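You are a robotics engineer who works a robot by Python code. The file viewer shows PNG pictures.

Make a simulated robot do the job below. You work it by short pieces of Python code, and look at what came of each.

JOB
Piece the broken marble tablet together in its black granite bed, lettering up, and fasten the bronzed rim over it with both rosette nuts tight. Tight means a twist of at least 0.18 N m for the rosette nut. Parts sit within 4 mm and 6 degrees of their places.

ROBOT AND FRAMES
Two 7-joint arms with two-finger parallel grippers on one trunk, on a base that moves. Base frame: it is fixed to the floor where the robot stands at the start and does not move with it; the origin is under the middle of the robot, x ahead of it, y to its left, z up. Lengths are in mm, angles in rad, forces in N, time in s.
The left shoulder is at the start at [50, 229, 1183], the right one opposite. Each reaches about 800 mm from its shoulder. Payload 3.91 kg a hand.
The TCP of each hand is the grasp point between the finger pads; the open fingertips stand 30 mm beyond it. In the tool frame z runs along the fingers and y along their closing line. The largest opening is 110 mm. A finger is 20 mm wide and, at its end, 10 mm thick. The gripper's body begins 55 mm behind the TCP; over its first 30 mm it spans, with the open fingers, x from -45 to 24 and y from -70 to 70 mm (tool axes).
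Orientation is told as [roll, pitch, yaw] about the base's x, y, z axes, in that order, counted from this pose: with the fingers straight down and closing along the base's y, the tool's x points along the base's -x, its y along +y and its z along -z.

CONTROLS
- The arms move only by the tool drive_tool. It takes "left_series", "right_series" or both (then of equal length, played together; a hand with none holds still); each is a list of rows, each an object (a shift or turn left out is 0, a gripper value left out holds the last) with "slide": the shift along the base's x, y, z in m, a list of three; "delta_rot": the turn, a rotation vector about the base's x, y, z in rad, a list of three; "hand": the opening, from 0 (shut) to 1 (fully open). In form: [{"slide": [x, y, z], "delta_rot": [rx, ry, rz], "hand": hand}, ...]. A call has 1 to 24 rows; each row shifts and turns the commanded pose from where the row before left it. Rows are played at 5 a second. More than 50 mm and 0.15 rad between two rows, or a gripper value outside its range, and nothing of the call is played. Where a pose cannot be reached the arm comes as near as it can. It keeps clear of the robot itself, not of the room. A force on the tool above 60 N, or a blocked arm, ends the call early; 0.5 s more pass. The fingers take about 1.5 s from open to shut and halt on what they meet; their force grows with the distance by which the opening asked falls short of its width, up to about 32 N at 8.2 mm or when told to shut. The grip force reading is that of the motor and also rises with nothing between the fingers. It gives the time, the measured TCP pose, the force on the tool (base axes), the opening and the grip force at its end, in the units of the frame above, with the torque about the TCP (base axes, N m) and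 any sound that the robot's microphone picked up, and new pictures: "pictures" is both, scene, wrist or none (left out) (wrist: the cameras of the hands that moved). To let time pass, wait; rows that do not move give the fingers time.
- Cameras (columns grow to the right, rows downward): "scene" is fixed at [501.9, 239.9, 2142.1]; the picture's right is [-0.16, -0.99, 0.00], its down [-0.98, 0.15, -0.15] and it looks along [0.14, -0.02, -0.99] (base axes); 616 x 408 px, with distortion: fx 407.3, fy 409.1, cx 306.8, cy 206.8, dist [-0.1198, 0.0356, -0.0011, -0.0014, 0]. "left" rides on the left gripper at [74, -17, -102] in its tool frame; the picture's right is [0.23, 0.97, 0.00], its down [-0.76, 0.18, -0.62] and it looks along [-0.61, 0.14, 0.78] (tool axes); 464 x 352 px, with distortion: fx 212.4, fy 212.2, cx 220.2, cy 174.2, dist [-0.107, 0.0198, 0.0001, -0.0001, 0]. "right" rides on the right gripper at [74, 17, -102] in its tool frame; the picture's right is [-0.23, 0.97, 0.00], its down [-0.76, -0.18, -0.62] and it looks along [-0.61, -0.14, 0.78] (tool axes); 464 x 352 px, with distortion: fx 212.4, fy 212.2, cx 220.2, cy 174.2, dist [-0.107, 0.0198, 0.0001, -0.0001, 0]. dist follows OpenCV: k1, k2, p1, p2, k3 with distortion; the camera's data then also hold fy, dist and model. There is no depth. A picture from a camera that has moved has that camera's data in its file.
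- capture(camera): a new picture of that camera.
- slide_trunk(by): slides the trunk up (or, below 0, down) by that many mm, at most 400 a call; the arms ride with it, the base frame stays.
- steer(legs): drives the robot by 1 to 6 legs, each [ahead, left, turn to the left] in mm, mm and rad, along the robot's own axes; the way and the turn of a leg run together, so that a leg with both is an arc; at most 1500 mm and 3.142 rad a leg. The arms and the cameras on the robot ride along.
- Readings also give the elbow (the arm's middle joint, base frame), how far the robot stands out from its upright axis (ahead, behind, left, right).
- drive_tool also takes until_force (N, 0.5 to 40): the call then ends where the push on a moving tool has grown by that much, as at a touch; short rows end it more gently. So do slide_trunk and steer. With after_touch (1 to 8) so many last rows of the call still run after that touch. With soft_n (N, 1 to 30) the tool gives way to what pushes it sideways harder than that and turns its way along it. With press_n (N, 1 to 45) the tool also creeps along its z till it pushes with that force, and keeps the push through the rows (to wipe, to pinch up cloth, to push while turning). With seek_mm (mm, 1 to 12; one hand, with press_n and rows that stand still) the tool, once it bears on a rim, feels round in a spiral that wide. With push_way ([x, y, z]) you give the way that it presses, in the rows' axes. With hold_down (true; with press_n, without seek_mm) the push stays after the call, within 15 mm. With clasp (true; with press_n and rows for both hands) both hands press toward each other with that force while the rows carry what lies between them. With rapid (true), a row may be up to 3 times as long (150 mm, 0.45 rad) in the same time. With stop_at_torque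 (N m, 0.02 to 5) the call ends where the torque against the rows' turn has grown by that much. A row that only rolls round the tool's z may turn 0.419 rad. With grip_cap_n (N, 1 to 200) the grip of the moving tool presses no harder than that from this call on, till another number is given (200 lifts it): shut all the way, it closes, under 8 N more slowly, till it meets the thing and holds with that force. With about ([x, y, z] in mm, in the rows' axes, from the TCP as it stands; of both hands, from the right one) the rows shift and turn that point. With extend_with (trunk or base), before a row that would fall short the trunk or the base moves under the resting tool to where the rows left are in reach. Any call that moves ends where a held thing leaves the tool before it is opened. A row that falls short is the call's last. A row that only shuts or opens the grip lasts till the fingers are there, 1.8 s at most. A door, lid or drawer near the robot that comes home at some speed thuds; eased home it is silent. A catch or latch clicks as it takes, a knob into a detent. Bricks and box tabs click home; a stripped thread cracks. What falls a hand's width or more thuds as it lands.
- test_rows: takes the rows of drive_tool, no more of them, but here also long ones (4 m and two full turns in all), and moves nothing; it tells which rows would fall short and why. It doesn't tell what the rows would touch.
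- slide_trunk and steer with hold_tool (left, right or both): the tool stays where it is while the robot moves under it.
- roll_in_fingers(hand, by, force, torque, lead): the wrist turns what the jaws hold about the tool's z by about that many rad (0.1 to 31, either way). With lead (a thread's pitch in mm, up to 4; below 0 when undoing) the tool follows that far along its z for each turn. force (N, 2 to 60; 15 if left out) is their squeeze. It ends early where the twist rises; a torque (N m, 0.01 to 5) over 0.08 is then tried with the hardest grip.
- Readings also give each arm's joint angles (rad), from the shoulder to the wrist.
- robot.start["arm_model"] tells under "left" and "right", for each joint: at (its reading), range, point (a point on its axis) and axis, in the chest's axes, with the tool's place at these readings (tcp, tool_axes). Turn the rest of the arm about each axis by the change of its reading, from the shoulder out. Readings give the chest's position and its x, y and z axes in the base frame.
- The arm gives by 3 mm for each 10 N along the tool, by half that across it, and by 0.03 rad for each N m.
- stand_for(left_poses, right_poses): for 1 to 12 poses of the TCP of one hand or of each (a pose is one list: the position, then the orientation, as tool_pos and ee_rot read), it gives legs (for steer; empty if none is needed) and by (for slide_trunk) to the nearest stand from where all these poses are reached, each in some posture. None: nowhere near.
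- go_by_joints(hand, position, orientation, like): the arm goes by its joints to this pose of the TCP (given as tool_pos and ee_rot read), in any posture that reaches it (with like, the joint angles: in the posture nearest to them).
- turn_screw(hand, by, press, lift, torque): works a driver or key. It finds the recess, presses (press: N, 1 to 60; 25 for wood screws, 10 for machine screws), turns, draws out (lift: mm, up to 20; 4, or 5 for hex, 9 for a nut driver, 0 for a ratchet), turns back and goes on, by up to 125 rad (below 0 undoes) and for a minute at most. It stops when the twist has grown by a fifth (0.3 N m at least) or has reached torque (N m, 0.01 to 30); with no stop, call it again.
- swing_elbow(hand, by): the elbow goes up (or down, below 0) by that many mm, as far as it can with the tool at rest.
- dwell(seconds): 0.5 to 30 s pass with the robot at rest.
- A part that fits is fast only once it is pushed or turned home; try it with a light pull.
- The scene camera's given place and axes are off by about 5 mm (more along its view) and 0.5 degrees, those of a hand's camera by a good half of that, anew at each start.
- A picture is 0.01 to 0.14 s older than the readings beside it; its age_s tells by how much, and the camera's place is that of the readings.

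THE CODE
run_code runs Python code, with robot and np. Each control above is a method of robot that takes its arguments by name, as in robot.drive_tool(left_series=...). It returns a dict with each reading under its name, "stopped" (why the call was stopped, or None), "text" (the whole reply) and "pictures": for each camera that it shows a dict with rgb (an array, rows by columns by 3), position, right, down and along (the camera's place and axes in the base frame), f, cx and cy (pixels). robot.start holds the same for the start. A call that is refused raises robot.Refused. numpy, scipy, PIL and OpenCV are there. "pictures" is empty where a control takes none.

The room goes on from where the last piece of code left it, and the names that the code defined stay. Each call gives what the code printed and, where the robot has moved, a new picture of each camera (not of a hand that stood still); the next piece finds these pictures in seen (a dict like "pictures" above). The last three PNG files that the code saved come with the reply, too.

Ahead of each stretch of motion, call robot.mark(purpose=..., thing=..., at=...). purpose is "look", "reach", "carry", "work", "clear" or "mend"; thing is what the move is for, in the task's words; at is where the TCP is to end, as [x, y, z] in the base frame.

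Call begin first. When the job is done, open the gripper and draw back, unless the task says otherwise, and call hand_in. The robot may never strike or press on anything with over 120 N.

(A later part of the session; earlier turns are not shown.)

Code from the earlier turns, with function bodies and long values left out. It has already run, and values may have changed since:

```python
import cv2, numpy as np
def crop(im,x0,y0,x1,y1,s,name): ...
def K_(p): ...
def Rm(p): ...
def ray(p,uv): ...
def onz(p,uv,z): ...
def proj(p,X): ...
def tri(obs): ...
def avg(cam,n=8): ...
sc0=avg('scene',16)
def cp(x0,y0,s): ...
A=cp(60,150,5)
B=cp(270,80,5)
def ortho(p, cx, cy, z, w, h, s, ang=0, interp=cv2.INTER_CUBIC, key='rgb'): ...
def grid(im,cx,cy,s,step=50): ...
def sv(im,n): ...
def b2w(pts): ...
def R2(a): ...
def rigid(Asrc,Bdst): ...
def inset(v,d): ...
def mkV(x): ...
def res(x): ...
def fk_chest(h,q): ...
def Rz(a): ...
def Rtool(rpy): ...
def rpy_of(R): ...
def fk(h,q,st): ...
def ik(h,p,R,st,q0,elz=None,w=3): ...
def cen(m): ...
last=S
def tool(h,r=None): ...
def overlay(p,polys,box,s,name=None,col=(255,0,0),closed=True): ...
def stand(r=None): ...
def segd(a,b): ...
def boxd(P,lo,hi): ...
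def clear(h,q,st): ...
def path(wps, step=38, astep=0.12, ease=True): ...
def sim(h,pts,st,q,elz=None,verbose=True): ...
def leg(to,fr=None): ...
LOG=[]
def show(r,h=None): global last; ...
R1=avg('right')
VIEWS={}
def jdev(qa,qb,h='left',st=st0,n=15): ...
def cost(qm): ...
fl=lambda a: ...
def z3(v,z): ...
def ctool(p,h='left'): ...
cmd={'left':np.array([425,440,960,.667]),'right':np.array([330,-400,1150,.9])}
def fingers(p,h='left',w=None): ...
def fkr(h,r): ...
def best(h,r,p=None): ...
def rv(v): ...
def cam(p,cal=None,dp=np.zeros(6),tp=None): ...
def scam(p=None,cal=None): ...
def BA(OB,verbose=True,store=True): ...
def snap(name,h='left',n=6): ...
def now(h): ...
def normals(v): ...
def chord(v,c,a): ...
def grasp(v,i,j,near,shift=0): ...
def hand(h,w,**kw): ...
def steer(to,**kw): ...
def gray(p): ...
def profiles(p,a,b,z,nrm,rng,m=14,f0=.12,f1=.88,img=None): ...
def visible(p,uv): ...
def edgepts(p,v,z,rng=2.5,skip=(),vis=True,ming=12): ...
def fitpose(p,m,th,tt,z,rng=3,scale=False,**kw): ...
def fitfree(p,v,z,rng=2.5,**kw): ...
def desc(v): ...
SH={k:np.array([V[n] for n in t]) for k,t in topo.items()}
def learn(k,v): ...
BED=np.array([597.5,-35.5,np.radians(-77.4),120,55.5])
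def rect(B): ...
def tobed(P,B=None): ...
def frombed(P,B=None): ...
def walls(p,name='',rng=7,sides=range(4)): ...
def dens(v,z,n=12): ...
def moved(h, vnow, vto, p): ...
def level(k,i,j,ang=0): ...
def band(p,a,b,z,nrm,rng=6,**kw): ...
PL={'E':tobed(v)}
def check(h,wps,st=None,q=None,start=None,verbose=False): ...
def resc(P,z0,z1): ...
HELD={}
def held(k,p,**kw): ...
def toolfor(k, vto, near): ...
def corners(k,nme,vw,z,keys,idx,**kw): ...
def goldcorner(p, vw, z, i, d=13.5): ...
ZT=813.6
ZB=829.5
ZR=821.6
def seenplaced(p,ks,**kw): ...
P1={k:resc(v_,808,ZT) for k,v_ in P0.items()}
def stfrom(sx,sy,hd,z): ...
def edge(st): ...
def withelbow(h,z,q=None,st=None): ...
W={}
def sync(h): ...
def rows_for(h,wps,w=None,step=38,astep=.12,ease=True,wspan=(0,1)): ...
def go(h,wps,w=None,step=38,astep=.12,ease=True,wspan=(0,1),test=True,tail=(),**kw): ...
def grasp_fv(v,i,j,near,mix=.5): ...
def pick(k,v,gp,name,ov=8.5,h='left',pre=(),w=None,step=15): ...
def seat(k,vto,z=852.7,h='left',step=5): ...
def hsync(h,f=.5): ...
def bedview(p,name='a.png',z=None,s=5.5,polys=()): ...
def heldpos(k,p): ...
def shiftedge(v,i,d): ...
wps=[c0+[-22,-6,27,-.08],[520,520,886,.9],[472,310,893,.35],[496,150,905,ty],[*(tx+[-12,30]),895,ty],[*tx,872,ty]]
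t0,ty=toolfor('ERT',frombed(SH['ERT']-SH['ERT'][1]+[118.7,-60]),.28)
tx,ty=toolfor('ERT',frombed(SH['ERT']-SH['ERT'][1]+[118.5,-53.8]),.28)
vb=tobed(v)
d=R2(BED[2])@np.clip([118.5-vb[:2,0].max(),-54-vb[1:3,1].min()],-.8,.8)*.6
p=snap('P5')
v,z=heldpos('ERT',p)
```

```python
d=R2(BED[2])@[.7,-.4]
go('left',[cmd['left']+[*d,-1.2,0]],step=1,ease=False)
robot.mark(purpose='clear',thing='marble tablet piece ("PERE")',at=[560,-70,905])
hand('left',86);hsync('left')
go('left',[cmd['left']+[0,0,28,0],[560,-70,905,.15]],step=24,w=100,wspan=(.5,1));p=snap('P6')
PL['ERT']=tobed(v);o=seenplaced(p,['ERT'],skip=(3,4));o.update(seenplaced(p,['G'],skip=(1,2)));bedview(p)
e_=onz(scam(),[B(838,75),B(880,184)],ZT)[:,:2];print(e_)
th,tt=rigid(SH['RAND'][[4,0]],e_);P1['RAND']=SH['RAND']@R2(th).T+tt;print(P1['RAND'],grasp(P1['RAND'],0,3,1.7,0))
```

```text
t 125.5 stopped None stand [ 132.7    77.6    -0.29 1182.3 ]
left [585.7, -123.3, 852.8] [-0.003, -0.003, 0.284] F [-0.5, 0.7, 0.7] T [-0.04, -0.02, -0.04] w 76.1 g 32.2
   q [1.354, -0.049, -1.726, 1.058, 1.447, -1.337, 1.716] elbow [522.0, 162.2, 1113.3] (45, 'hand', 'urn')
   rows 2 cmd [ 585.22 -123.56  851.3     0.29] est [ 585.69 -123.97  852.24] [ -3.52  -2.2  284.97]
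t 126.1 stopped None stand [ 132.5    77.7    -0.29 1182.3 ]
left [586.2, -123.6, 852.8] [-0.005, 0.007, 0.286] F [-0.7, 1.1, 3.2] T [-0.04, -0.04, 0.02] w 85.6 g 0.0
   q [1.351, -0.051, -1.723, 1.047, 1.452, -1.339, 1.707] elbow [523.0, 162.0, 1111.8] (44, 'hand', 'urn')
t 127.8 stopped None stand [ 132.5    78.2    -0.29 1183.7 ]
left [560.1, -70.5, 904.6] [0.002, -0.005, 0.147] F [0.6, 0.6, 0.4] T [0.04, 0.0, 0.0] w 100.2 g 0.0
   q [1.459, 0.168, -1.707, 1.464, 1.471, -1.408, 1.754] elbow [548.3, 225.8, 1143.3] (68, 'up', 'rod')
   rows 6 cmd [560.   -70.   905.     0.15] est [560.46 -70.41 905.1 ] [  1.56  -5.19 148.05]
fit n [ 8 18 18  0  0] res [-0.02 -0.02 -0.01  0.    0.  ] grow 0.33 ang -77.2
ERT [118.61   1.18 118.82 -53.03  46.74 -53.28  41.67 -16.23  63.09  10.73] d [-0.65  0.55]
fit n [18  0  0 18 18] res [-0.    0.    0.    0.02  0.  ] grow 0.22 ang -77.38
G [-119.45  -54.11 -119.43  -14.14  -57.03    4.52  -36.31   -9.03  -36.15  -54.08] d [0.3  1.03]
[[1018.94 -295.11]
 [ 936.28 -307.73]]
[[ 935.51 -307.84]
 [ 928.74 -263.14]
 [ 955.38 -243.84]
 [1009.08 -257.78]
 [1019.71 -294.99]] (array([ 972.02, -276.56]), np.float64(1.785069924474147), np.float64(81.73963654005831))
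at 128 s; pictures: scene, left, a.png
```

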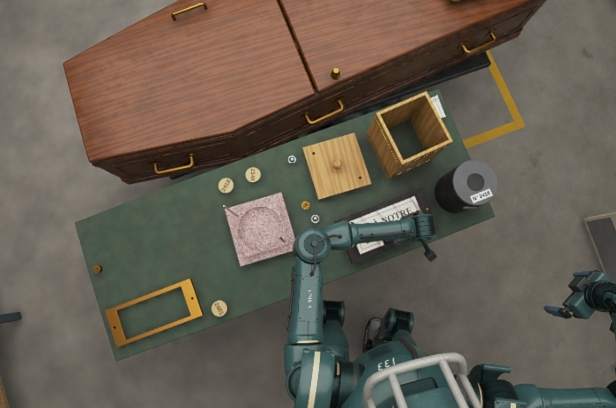

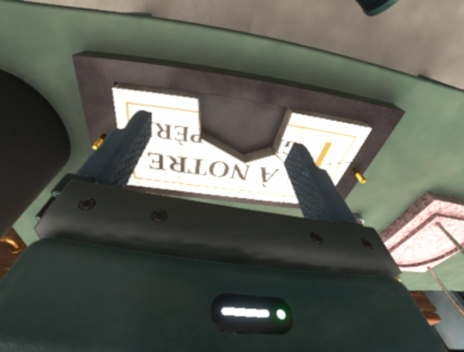

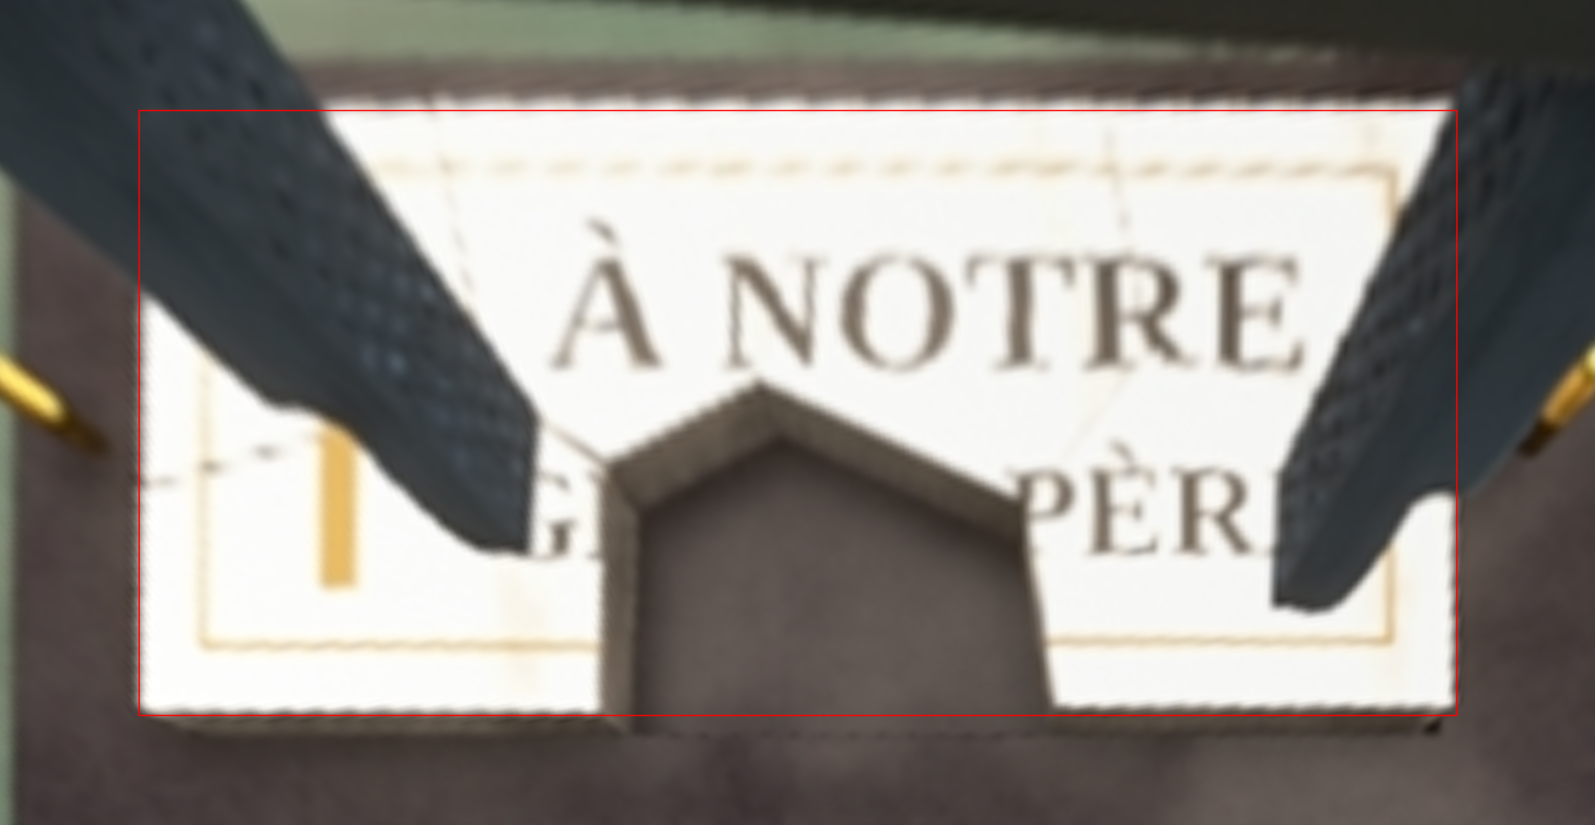

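```python
PL['ERT']=o['ERT']-[0,.8];PL['G']=o['G']-[0,.8];ZTAB=797.6
sc=scam()
def height(uvb,uvt):
    b=onz(sc,uvb,ZTAB)[0];zs=np.arange(900,1100,1.);e=[np.linalg.norm(onz(sc,uvt,z)[0,:2]-b[:2]) for z in zs];return b,zs[np.argmin(e)],min(e)
print(height(B(597,493),B(662,422)),height(B(484,270),B(530,165)),height(B(921,568),B(1027,513)))
print('boxcorner',onz(cam('E11'),cp(60,0,4.6)(1383,558),ZTAB),onz(cam('E6'),[cp(60,0,4)(972,729),cp(60,0,4)(1350,785)],ZTAB))
bx=onz(sc,[B(662,422),B(530,165),B(780,57),B(915,305)],1010)[:,:2];print(bx)
c=cp(60,0,4.6);u=onz(cam('P3'),[c(0,325),c(90,445),c(150,580),c(161,680)],ZTAB)[:,:2];uc=onz(sc,B(921,568),ZTAB)[0,:2];print(uc,np.linalg.norm(u-uc,axis=1))
RODS=[onz(sc,A(1101,437),1048)[0,:2],onz(sc,A(820,280),1048)[0,:2]];print(RODS)
OBS=[[*c_,z] for c_ in RODS for z in range(820,1051,10)];OBN=['rod']*len(OBS)
for i in range(4):
    for t in np.linspace(0,1,16):
        for z in np.linspace(800,1015,14): OBS.append([*(bx[i]*(1-t)+bx[i-1]*t),z]);OBN.append('box')
for a in np.linspace(0,6.28,36):
    for z in np.linspace(800,985,10): OBS.append([*(uc+66*np.array([np.cos(a),np.sin(a)])),z]);OBN.append('urn')
    OBS.append([*(uc+30*np.array([np.cos(a),np.sin(a)])),990]);OBN.append('urn')
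OBS=np.array(OBS,float)
# coffin: handle seen from two cameras
print('coffin handle',tri([(cam('O1'),(421,73)),(sc,(190,157))]),tri([(cam('O1'),(338,143)),(sc,(305,112))]))
for z in (950,1000,1050): print('coffin',z,onz(sc,[(460,32),(500,12),(318,92),(233,132)],z).ravel())
print('low edge',onz(sc,[(440,73),(480,54),(520,33)],700).ravel())
crop(sc0['rgb'],380,0,560,150,7,'a.png');crop(R1['rgb'],0,130,240,330,5,'b.png')
```

```text
(array([753.15, -74.48, 797.6 ]), np.float64(991.0), np.float64(0.27314184091171473)) (array([918.25, -25.39, 797.6 ]), np.float64(992.0), np.float64(0.14944279141864053)) (array([ 669.98, -286.29,  797.6 ]), np.float64(979.0), np.float64(0.30238481355989233))
boxcorner [[750.91 -72.83 797.6 ]] [[752.23 -72.81 797.6 ]
 [912.99 -24.82 797.6 ]]
[[ 748.73  -69.31]
 [ 911.6   -21.28]
 [ 958.1  -182.92]
 [ 796.41 -231.56]]
[ 669.98 -286.29] [66.82 64.27 64.12 65.99]
[array([591.59, 303.27]), array([698.13, 443.03])]
coffin handle (array([928.25, 664.63, 728.64]), [64.77872203300755, 18.090111392723003]) (array([1112.19,  383.12,  535.19]), [84.67819643611084, 54.419500583080136])
coffin 950 [1171.04 -364.22  950.   1229.39 -520.84  950.   1025.38  130.34  950.    936.42  406.7   950.  ]
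coffin 1000 [1142.9  -338.77 1000.   1198.8  -488.8  1000.   1003.37  134.99 1000.    918.15  399.73 1000.  ]
coffin 1050 [1114.76 -313.31 1050.   1168.2  -456.75 1050.    981.36  139.64 1050.    899.88  392.76 1050.  ]
low edge [1148.83 -371.22  700.   1208.69 -550.09  700.   1280.92 -741.03  700.  ]
at 128 s; pictures: a.png, b.png
```

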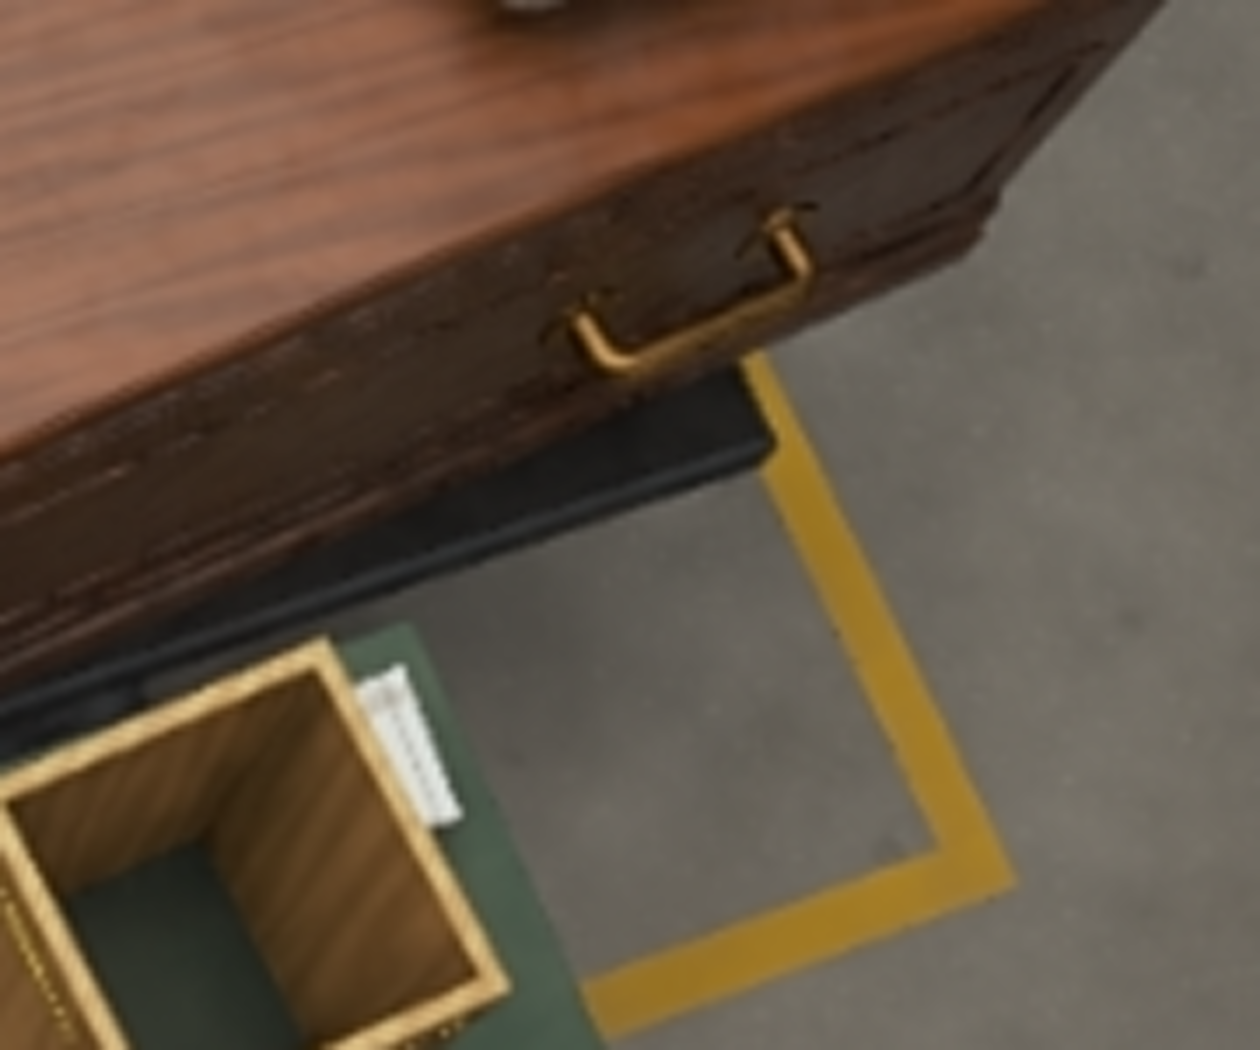

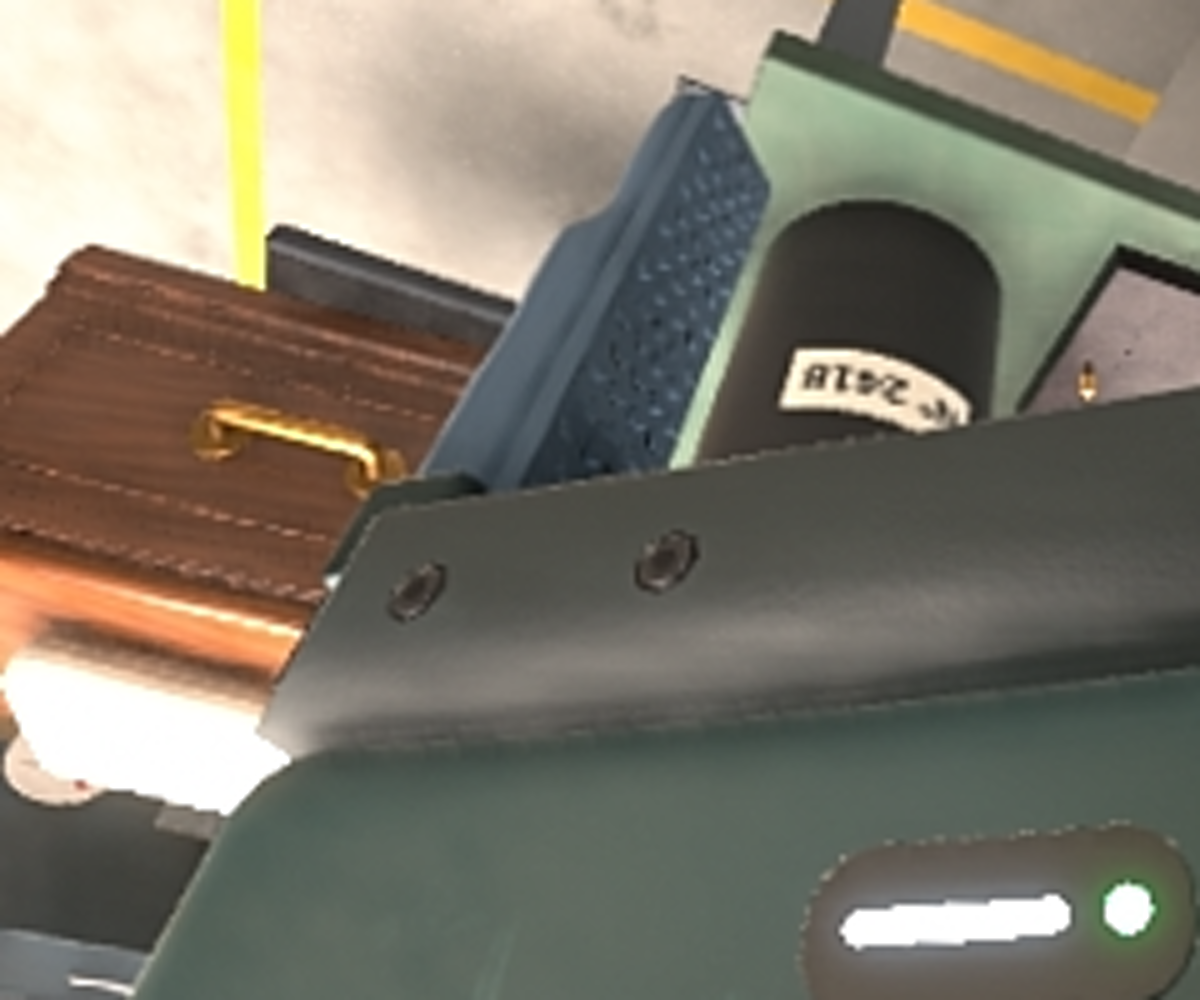

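```python
R1['h']='right';R1['w']=110;R1['tp']=best('right',LOG[0],R1);VIEWS['R1']=R1
ca=cp(380,0,7);cb=cp(0,130,5)
print(tri([(sc,ca(622,365)),(cam('R1'),cb(375,440))]),tri([(sc,ca(802,283)),(cam('R1'),cb(222,408))]),tri([(sc,ca(578,318)),(cam('R1'),cb(375,472))]))
bx=onz(sc,[B(662,422),B(530,165),B(780,57),B(915,305)],992)[:,:2];print(bx)
OBS=[[*c_,z] for c_ in RODS for z in range(820,1051,10)];OBN=['rod']*len(OBS)
for i in range(4):
    for t in np.linspace(0,1,16):
        for z in np.linspace(800,997,14): OBS.append([*(bx[i]*(1-t)+bx[i-1]*t),z]);OBN.append('box')
for a in np.linspace(0,6.28,36):
    for z in np.linspace(800,983,10): OBS.append([*(uc+66*np.array([np.cos(a),np.sin(a)])),z]);OBN.append('urn')
    OBS.append([*(uc+30*np.array([np.cos(a),np.sin(a)])),985]);OBN.append('urn')
OBS=np.array(OBS,float)
def stfromR(sx,sy,hd,z): return np.r_[np.array([sx,sy])-R2(hd)@[50,-229],hd,z]
qR=np.array(last['right_joint angles'])
for sx,sy,hd,z in [(430,-330,.5,1183),(430,-400,.6,1183),(440,-400,.8,1183),(430,-300,.7,1183)]:
    st=stfromR(sx,sy,hd,z);P_,R_,_=fk('right',qR,st);s_=np.r_[P_,rpy_of(R_)[2]]
    print(st,'edge',edge(st),'knees',st[:2]+R2(hd)@[215,-170],s_,clear('right',qR,st));q=qR
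    for wps in ([[965,-295,1080,1.785],[972,-282,900,1.785],[972,-277,836,1.785]],[[968,-290,900,1.785],[930,-300,1060,1.7],[680,-240,1065,.9],[560,-70,1000,.3],[560,-50,862,.28]]):
        _,q=check('right',wps,st,q,s_);s_=np.array(wps[-1],float)
```

```text
(array([1239.31, -518.33,  661.41]), [1.7523688197079548, 1.640604353727539]) (array([1279.16, -642.05,  665.25]), [0.5959839705715113, 0.5891968648834999]) (array([1270.97, -501.59,  668.15]), [0.3154381968070043, 0.2904754580600542])
[[ 752.66  -74.26]
 [ 918.13  -25.47]
 [ 965.37 -189.68]
 [ 801.1  -239.1 ]]
[ 276.33 -153.      0.5  1183.  ] edge 229.56824506998615 knees [ 546.52 -199.12] [ 757.44 -345.75 1150.03    1.4 ] (120, 'hand', 'urn')
worst (26, 'wr', 'box', array([ 972. , -277. ,  836. ,    1.8])) ikerr 0.3 margin 0.02 end q [ 1.41  0.81 -1.89  0.9   1.76 -1.17 -1.22] elbow [ 727.48 -408.91 1140.79]
worst (22, 'hand', 'box', array([ 861.7, -290.8, 1062.9,    1.5])) ikerr 0.1 margin 0.08 end q [ 1.61  0.32 -2.08  2.11  1.33 -1.13  2.06] elbow [ 732.1  -257.65 1184.79]
[ 259.43 -239.23    0.6  1183.  ] edge 263.67387700667314 knees [ 532.87 -258.14] [ 757.38 -382.98 1150.03    1.5 ] (122, 'hand', 'urn')
worst (26, 'wr', 'box', array([ 972. , -277. ,  836. ,    1.8])) ikerr 0.3 margin 0.02 end q [ 1.4   0.74 -1.87  0.8   1.77 -1.18 -1.15] elbow [ 735.72 -427.41 1135.19]
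worst (22, 'hand', 'box', array([ 861.7, -290.8, 1062.9,    1.5])) ikerr 0.1 margin 0.25 end q [ 1.62  0.23 -2.05  1.87  1.47 -1.11  1.97] elbow [ 712.38 -270.62 1187.91]
[ 240.89 -276.32    0.8  1183.  ] edge 289.3775678064492 knees [ 512.63 -240.53] [ 757.47 -318.28 1150.03    1.7 ] (113, 'hand', 'box')
worst (26, 'wr', 'box', array([ 972. , -277. ,  836. ,    1.8])) ikerr 0.3 margin 0.02 end q [ 1.41  0.97 -1.92  0.89  1.82 -1.14 -1.1 ] elbow [ 746.39 -435.39 1145.94]
worst (22, 'hand', 'box', array([ 861.7, -290.8, 1062.9,    1.5])) ikerr 0.1 margin 0.22 end q [ 1.58  0.42 -2.02  1.88  1.44 -1.14  2.  ] elbow [ 721.88 -269.52 1178.39]
[ 244.23 -157.06    0.7  1183.  ] edge 261.82068655108486 knees [ 518.19 -148.58] [ 754.04 -250.39 1150.03    1.6 ] (108, 'hand', 'box')
worst (26, 'wr', 'box', array([ 972. , -277. ,  836. ,    1.8])) ikerr 0.3 margin 0.02 end q [ 1.42  1.06 -1.96  0.92  1.84 -1.12 -1.27] elbow [ 724.54 -393.36 1150.88]
worst (22, 'hand', 'box', array([ 861.7, -290.8, 1062.9,    1.5])) ikerr 0.4 margin 0.02 end q [ 1.55  0.64 -2.05  2.21  1.25 -1.19  2.06] elbow [ 738.02 -262.41 1168.45]
at 128 s; pictures: none, as the robot has not moved
```

```python
hsync('left')
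wps=[[490,130,908,0],[462,300,908,-.5],[450,450,930,-1.3]]
cl,q=check('left',wps);assert cl>30
st=np.array([250,-255,.7,1183.]);lg=leg(st[:3]);s0=stand()
def along(s0,lg,t):
    th=lg[2]*t;a,b=(np.sin(th)/th,(1-np.cos(th))/th) if abs(th)>1e-5 else (1,0)
    return np.r_[s0[:2]+R2(s0[2])@np.array([[a,-b],[b,a]])@(np.array(lg[:2])*t),s0[2]+th,s0[3]]
def checksteer(st,ql=None,qr=None):
    s0=stand();lg=leg(st[:3]);ql=last['left_joint angles'] if ql is None else ql;qr=last['right_joint angles'] if qr is None else qr;m=999
    for t in np.linspace(0,1,9):
        s_=along(s0,lg,t);a,b=clear('left',ql,s_),clear('right',qr,s_);m=min(m,a[0],b[0]);print(s_[:3],round(edge(s_)),fk('left',ql,s_)[0].round(),a,fk('right',qr,s_)[0].round(),b)
    return m
assert checksteer(st,q)>40
robot.mark(purpose='clear',thing='black granite bed',at=[450,450,930])
go('left',wps,step=42,astep=.14,w=50);p=snap('Rim0')
robot.mark(purpose='reach',thing='marble tablet piece ("RAND-")',at=[972,-277,836])
steer(st[:3]);sync('left');sync('right');p=snap('D0','right')
```

```text
worst (48, 'up', 'rod', array([529.4,   2.3, 906.6,   0.1])) ikerr 0.2 margin 0.02 end q [ 1.47  2.1  -1.77  2.35  1.4  -1.34 -0.73] elbow [ 193.83  589.28 1193.28]
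[132.5   78.2   -0.29] 323 [450. 450. 930.] (131, 'hand', 'rod') [ 334. -399. 1151.] (266, 'hand', 'urn')
[128.16  32.41  -0.17] 337 [397. 441. 930.] (160, 'hand', 'rod') [ 387. -417. 1151.] (229, 'hand', 'urn')
[129.51 -13.56  -0.04] 345 [346. 425. 930.] (194, 'hand', 'rod') [ 442. -427. 1151.] (194, 'hand', 'urn')
[136.53 -59.02   0.08] 347 [297. 403. 930.] (229, 'hand', 'rod') [ 497. -431. 1151.] (165, 'hand', 'urn')
[ 149.11 -103.26    0.2 ] 344 [252. 375. 930.] (266, 'hand', 'rod') [ 553. -428. 1151.] (143, 'hand', 'urn')
[ 167.06 -145.61    0.33] 335 [210. 341. 930.] (303, 'hand', 'rod') [ 608. -418. 1151.] (129, 'hand', 'urn')
[ 190.11 -185.41    0.45] 321 [172. 303. 930.] (339, 'hand', 'rod') [ 661. -401. 1151.] (123, 'hand', 'urn')
[ 217.9  -222.06    0.58] 301 [140. 261. 930.] (375, 'hand', 'rod') [ 712. -378. 1151.] (122, 'hand', 'urn')
[ 250.  -255.     0.7] 276 [113. 214. 930.] (410, 'hand', 'rod') [ 760. -348. 1151.] (121, 'hand', 'urn')
t 131.6 stopped None stand [ 131.8    78.     -0.29 1181.9 ]
left [449.1, 449.8, 930.0] [0.005, -0.003, -1.296] F [0.2, 0.3, -0.6] T [-0.01, 0.0, 0.02] w 50.3 g 0.0
   q [1.527, 2.114, -1.803, 2.361, 1.391, -1.363, -0.74] elbow [191.3, 589.5, 1184.5] (134, 'hand', 'rod')
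   rows 17 cmd [450.  450.  930.   -1.3] est [448.65 450.06 929.53] [    4.37    -2.22 -1295.76]
t 135.4 stopped None stand [ 251.1  -249.6     0.71 1182.6 ]
left [108.0, 217.1, 929.4] [0.004, 0.001, -0.292] F [-0.1, 0.1, -0.5] T [0.01, -0.02, 0.01] w 50.3 g 0.1
   q [1.527, 2.114, -1.803, 2.361, 1.389, -1.363, -0.737] elbow [-146.5, 72.4, 1184.1] (416, 'hand', 'rod')
right [763.1, -338.3, 1150.2] [0.003, 0.002, 1.608] F [0.5, 0.5, 0.3] T [0.01, -0.02, -0.01] w 110.2 g 0.1
   q [2.176, 1.463, -1.67, 1.997, 1.855, -1.998, -0.304] elbow [673.3, -592.9, 1209.5] (120, 'hand', 'urn')
base [251.1, -248.8, 0.71] cmd {'left': array([109.53, 219.01, 930.  ,  -0.3 ]), 'right': array([ 761.88, -336.1 , 1149.63,    1.61])}
at 135 s; pictures: scene, right, left
```

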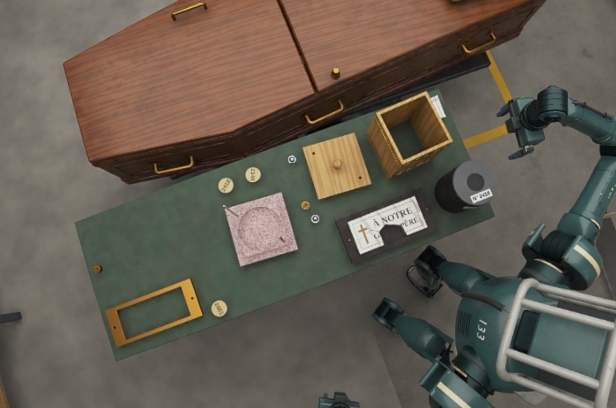

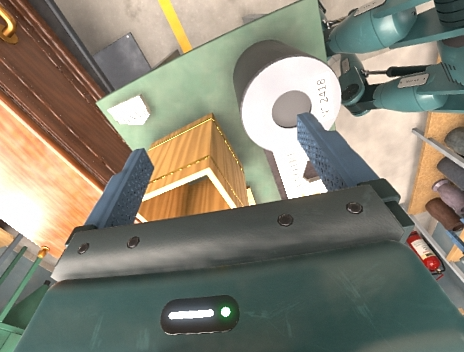

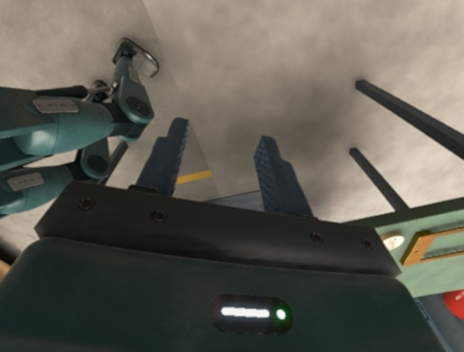

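```python
p=cam('D0');circ=lambda c,r:np.array([c+r*np.array([np.cos(a),np.sin(a)]) for a in np.linspace(0,6.283,40)])
overlay(p,[dens(P1['RAND'],ZT),dens(bx,992),dens(bx,ZTAB),z3(circ(uc,65),980)],(80,30,350,230),5.5,'a.png');
```

```text
at 135 s; pictures: a.png
```

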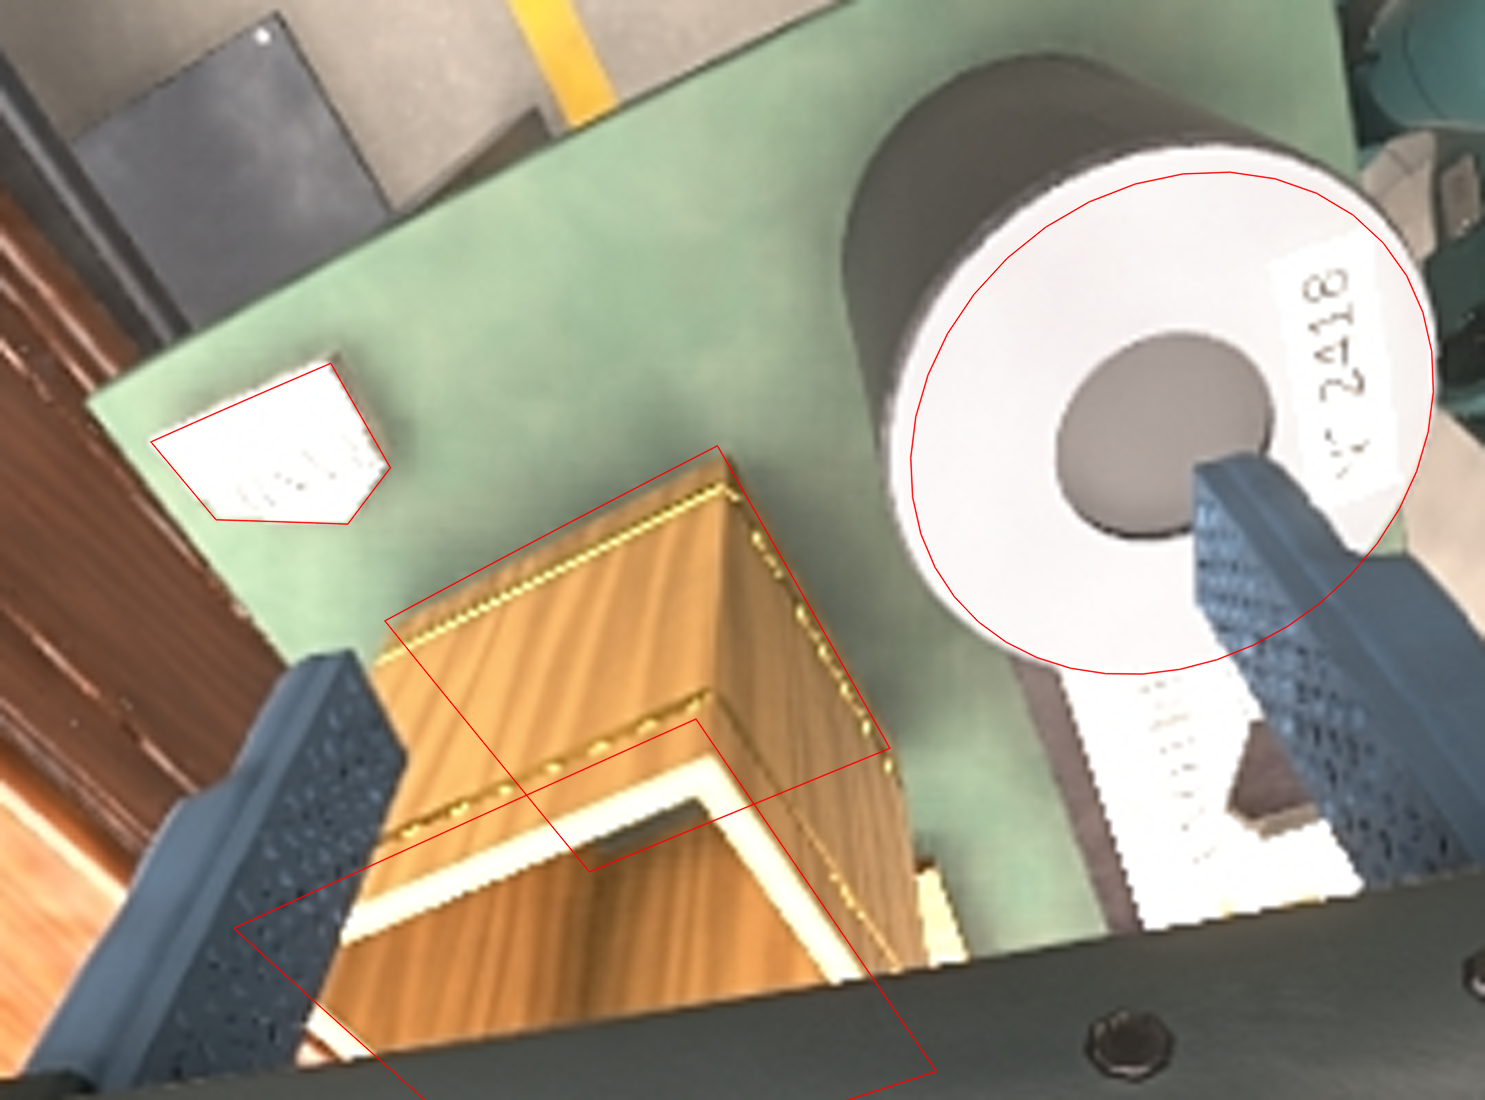

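```python
c=cp(80,30,5.5);print(tri([(p,c(715,754)),(sc,B(915,305))]))
wps=[[930,-312,1085,1.76],[972,-290,960,1.785],[972,-279,866,1.785]]
cl,_=check('right',wps);assert cl>20
go('right',wps,step=34,w=104);p=snap('D1','right')
th,tt=fitpose(p,SH['RAND'],*rigid(SH['RAND'],P1['RAND']),ZT,rng=4);W['RAND']=fitfree(p,SH['RAND']@R2(th).T+tt,ZT);desc(W['RAND']);print(W['RAND'])
overlay(p,[dens(W['RAND'],ZT)],(60,0,400,225),4.6,'a.png');
```

```text
(array([ 797.25, -234.31, 1003.36]), [0.5934528701676751, 0.2968135155692026])
worst (28, 'wr', 'box', array([ 972. , -279. ,  866. ,    1.8])) ikerr 0.4 margin 0.02 end q [ 1.49  0.94 -1.93  0.96  1.78 -1.2  -1.09] elbow [ 743.46 -444.2  1160.14]
t 138.8 stopped None stand [ 251.5  -250.      0.71 1182.9 ]
right [970.3, -279.5, 865.1] [0.001, -0.003, 1.779] F [-0.5, 0.4, 0.5] T [0.0, 0.03, 0.0] w 104.0 g 0.0
   q [1.456, 0.956, -1.852, 0.976, 1.735, -1.223, -1.072] elbow [740.7, -450.8, 1156.5] (27, 'wr', 'box')
   rows 15 cmd [ 972.   -279.    866.      1.78] est [ 970.02 -278.96  865.51] [   0.77   -3.03 1780.49]
fit n [ 4 18 18 15 18] res [-0.89 -0.07  0.75 -0.06  0.1 ] grow -0.56 ang 9.58
len [44.74 31.82 53.44 38.4  83.59] ang [ 88.61 120.14 126.81 123.35  81.08]
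[[ 936.92 -309.08]
 [ 931.   -264.74]
 [ 956.16 -245.25]
 [1007.67 -259.48]
 [1019.48 -296.01]]
at 139 s; pictures: scene, right, a.png
```

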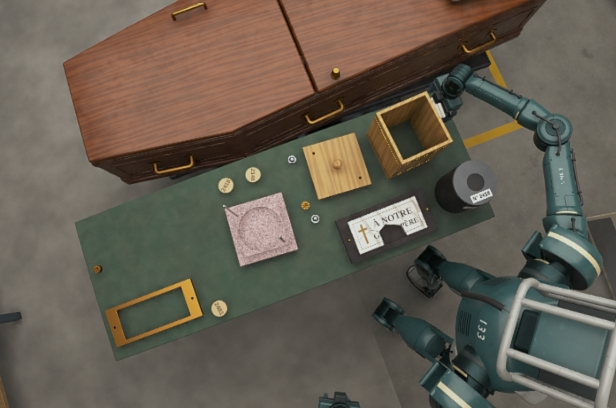

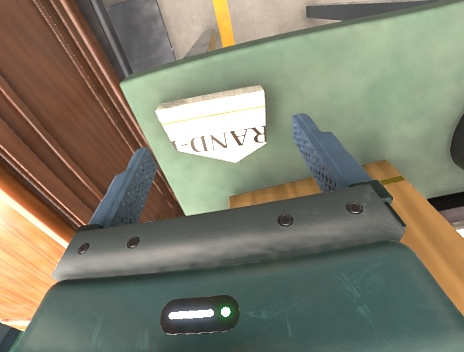

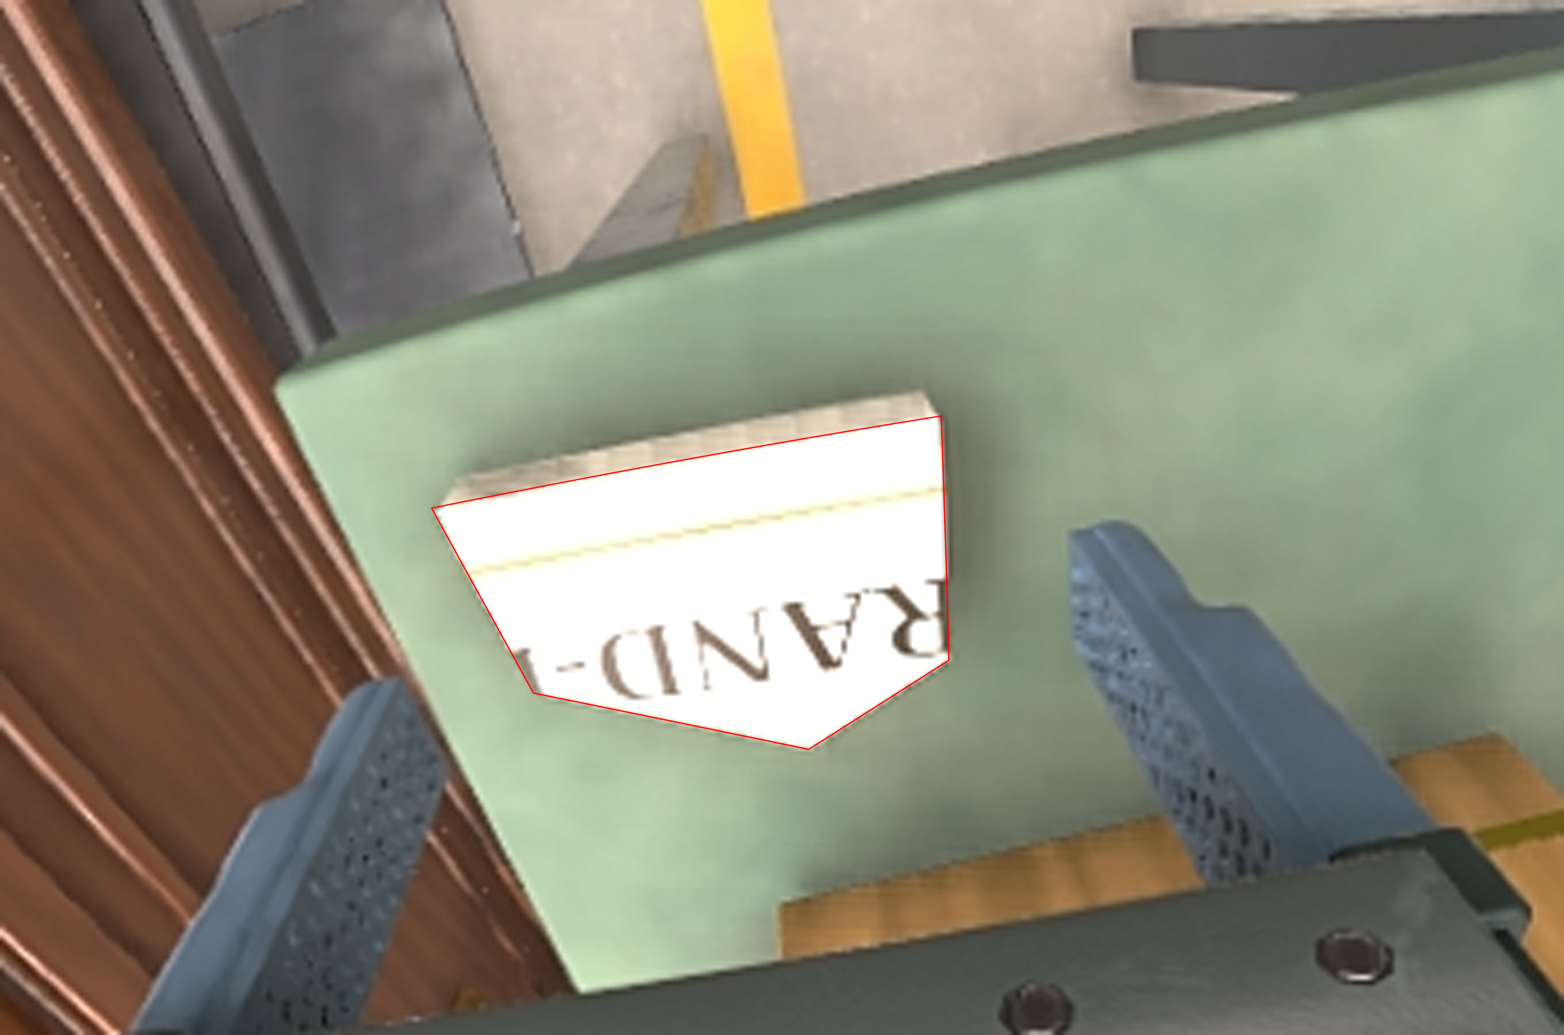

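```python
learn('RAND',W['RAND']);level('RAND',0,4)
gp=grasp(W['RAND'],0,3,1.785,2)
hsync('right',.7);g,yw,wd=gp;print(gp)
go('right',[[*g,ZT+40,yw],[*g,ZT+22.5,yw]],step=13)
z=now('right')[0][2];print('overlap',ZT+30-z);assert 6.3<ZT+30-z<9 and np.linalg.norm(last['right_contact_force'])<4
hand('right',0);p=snap('RAND_grip','right')
th,tt=fitpose(p,SH['RAND'],*rigid(SH['RAND'],W['RAND']),ZT,scale=True);v2=SH['RAND']@R2(th).T+tt;print('shift',(v2-W['RAND']).mean(0))
t,R=p['tp'];HELD['RAND']=(z3(v2,ZT)-t)@R
overlay(p,[dens(v2,ZT)],(100,60,330,215),6,'a.png');
```

```text
(array([ 971.96, -276.09]), np.float64(1.7935358478260826), np.float64(78.5074969823906))
t 140.0 stopped None stand [ 251.4  -250.1     0.71 1182.8 ]
right [971.8, -276.8, 836.9] [0.001, -0.004, 1.799] F [-0.4, 0.3, 0.7] T [-0.01, 0.02, 0.03] w 104.0 g 0.1
   q [1.379, 0.906, -1.833, 0.887, 1.751, -1.176, -1.127] elbow [741.9, -436.7, 1138.4] (26, 'wr', 'box')
   rows 5 cmd [ 971.96 -276.09  836.1     1.79] est [ 972.41 -276.82  836.58] [   1.32   -3.74 1798.48]
overlap 7.0170812231864375
t 141.2 stopped None stand [ 251.5  -250.1     0.71 1182.8 ]
right [971.4, -276.9, 837.0] [-0.004, -0.002, 1.797] F [-0.4, 0.3, 1.2] T [-0.01, -0.02, 0.06] w 79.4 g 31.9
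   q [1.381, 0.911, -1.834, 0.901, 1.742, -1.171, -1.119] elbow [744.7, -437.0, 1138.9] (25, 'wr', 'box')
fit n [ 3 18 18  5 18] res [-1.38  0.04 -0.05  0.08 -0.03] grow -0.2 ang 9.19
shift [-0.17  0.97]
at 141 s; pictures: scene, right, a.png
```

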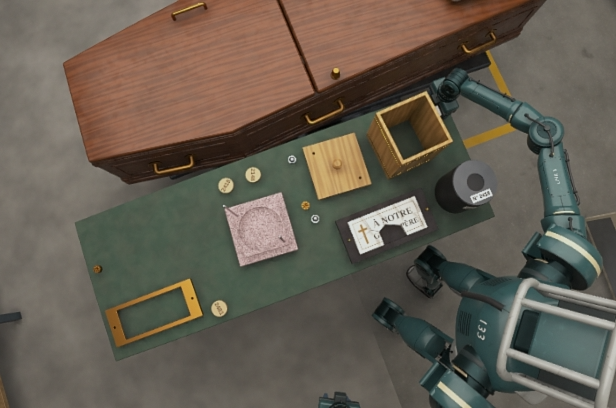

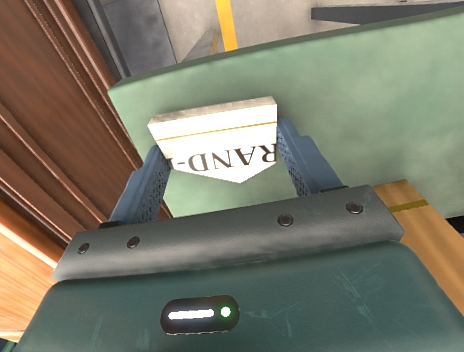

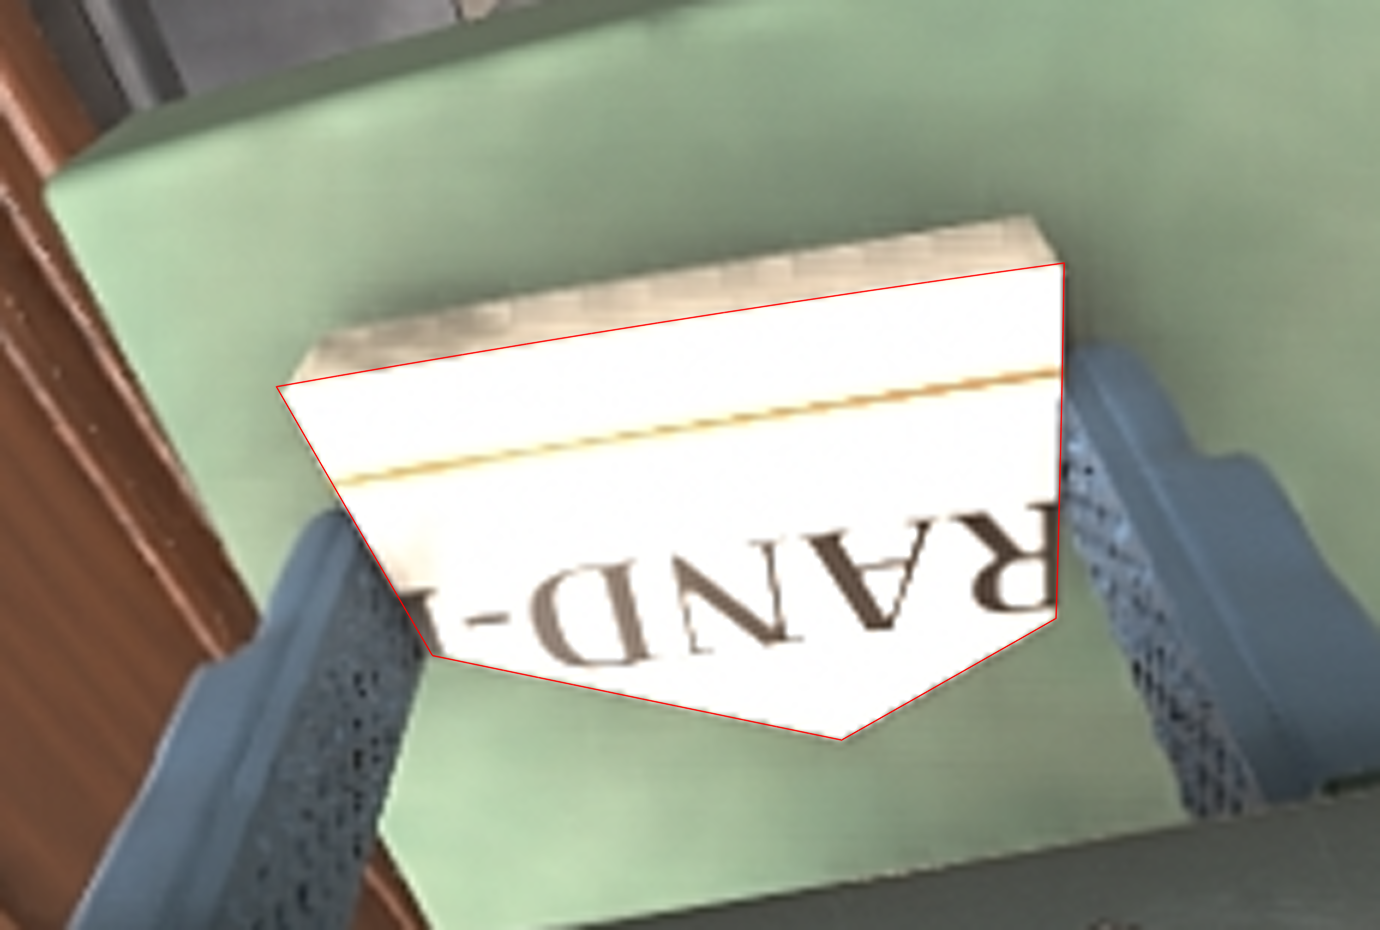

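```python
hsync('right');c0=cmd['right'].copy()
RT=lambda du,dv: frombed(SH['RAND']-SH['RAND'][0]+[-35.7+du,-54.3+dv])
tx,ty=toolfor('RAND',RT(1.2,-18),.28);print(tx,ty,tobed(RT(0,0)))
robot.mark(purpose='carry',thing='marble tablet piece ("RAND-")',at=[*fl(toolfor('RAND',RT(0,0),.28)[0]),860])
go('right',[c0+[-8,-5,24,0]],step=16);p=snap('D2','right');v,z=held('RAND',p)
assert np.abs(v-heldpos('RAND',p)[0]).max()<1
wps=[[900,-305,965,1.8],[805,-310,1052,1.7],[660,-255,1058,1.0],[580,-130,1020,.45],[*(tx+[2,-8]),930,ty],[*tx,876,ty]]
cl,_=check('right',wps);print(len(rows_for('right',wps,step=40,astep=.14)[0]));assert cl>24
go('right',wps,step=40,astep=.14);p=snap('D3','right');v,z=heldpos('RAND',p);print(tobed(v),z)
o=seenplaced(p,['ERT'],skip=(2,3,4));o.update(seenplaced(p,['G'],skip=(1,2,3)))
overlay(p,[dens(v,z),dens(rect(BED),ZR)]+[dens(frombed(a),ZB) for a in PL.values()],(50,20,390,245),4.6,'a.png');
```

```text
[552.87 -52.69] 0.28768531702424943 [[-35.7  -54.3 ]
 [-34.62  -9.57]
 [ -6.72   5.74]
 [ 41.94 -16.37]
 [ 47.89 -54.3 ]]
t 142.3 stopped None stand [ 251.6  -250.1     0.71 1182.8 ]
right [967.1, -282.2, 859.8] [-0.006, -0.002, 1.797] F [-0.4, -0.2, -1.8] T [0.02, 0.04, 0.03] w 79.4 g 31.9
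   q [1.433, 0.972, -1.829, 1.002, 1.709, -1.211, -1.072] elbow [740.0, -454.8, 1153.1] (28, 'wr', 'box')
   rows 4 cmd [ 963.89 -281.42  860.39    1.8 ] est [ 966.74 -281.64  859.88] [  -5.33   -1.61 1797.55]
fit n [ 3 18 18  5  7] res [-1.36  0.02 -0.03  0.01 -0.01] grow -0.09 ang 9.11
slip [ 0.08 -0.02] top z 836.8
worst (12, 'hand', 'urn', array([ 602.6, -176.8, 1039.9,    0.6])) ikerr 0.1 margin 0.12 end q [ 1.52  0.4  -1.91  1.95  1.39 -1.25  2.01] elbow [ 727.26 -277.69 1162.6 ]
22
Traceback (most recent call last):
  File "code72", line 9, in <module>
    cl,_=check('right',wps);print(len(rows_for('right',wps,step=40,astep=.14)[0]));assert cl>24
                                                                                          ^^^^^
AssertionError
at 142 s; pictures: scene, right
```

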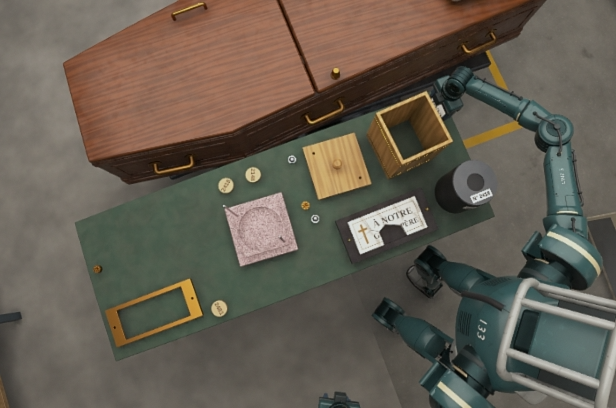

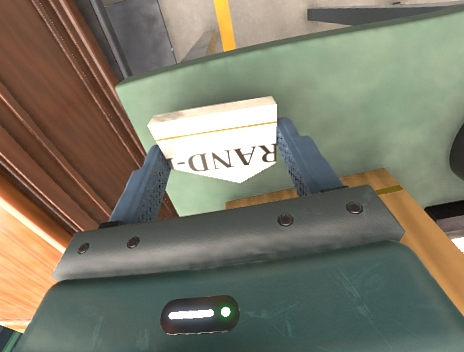

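```python
hsync('right')
wps=[[900,-305,965,1.8],[805,-310,1060,1.7],[660,-255,1068,1.0],[580,-130,1042,.45],[*(tx+[2,-8]),940,ty],[*tx,876,ty]]
cl,_=check('right',wps);print(len(rows_for('right',wps,step=40,astep=.14)[0]));assert cl>24
go('right',wps,step=40,astep=.14);p=snap('D3','right');v,z=heldpos('RAND',p);print(tobed(v),z)
o=seenplaced(p,['ERT'],skip=(2,3,4));o.update(seenplaced(p,['G'],skip=(1,2,3)))
overlay(p,[dens(v,z),dens(rect(BED),ZR)]+[dens(frombed(a),ZB) for a in PL.values()],(50,20,390,245),4.6,'a.png');
```

```text
worst (27, 'hand', 'urn', array([ 593. , -158. , 1051.5,    0.5])) ikerr 0.1 margin 0.14 end q [ 1.54  0.39 -1.93  1.95  1.4  -1.23  2.02] elbow [ 726.78 -275.65 1168.04]
23
t 147.3 stopped None stand [ 251.5  -250.      0.71 1183.1 ]
right [553.0, -53.4, 875.4] [0.005, -0.001, 0.288] F [-0.5, -0.4, -1.2] T [0.02, 0.01, 0.04] w 79.4 g 32.4
   q [1.592, 0.377, -1.988, 1.957, 1.426, -1.182, 2.026] elbow [725.9, -273.6, 1181.2] (98, 'fore', 'urn')
   rows 23 cmd [552.87 -52.69 876.     0.29] est [552.89 -53.56 875.58] [  4.95  -0.18 288.37]
[[-33.74 -72.5 ]
 [-32.69 -27.78]
 [ -4.8  -12.45]
 [ 43.87 -34.52]
 [ 49.85 -72.45]] 852.5058627703465
fit n [18 17  0  0  0] res [0.02 0.01 0.   0.   0.  ] grow -0.0 ang -77.23
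ERT [117.92   0.89 118.1  -53.32  46.02 -53.54  40.97 -16.48  62.41  10.47] d [-0.7   0.53]
fit n [18  0  0  0 17] res [ 0.01  0.    0.    0.   -0.01] grow 0.0 ang -77.12
G [-120.25  -55.18 -120.42  -15.21  -58.1     3.72  -37.32   -9.73  -36.96  -54.78] d [-0.94 -0.07]
at 147 s; pictures: scene, right, a.png
```

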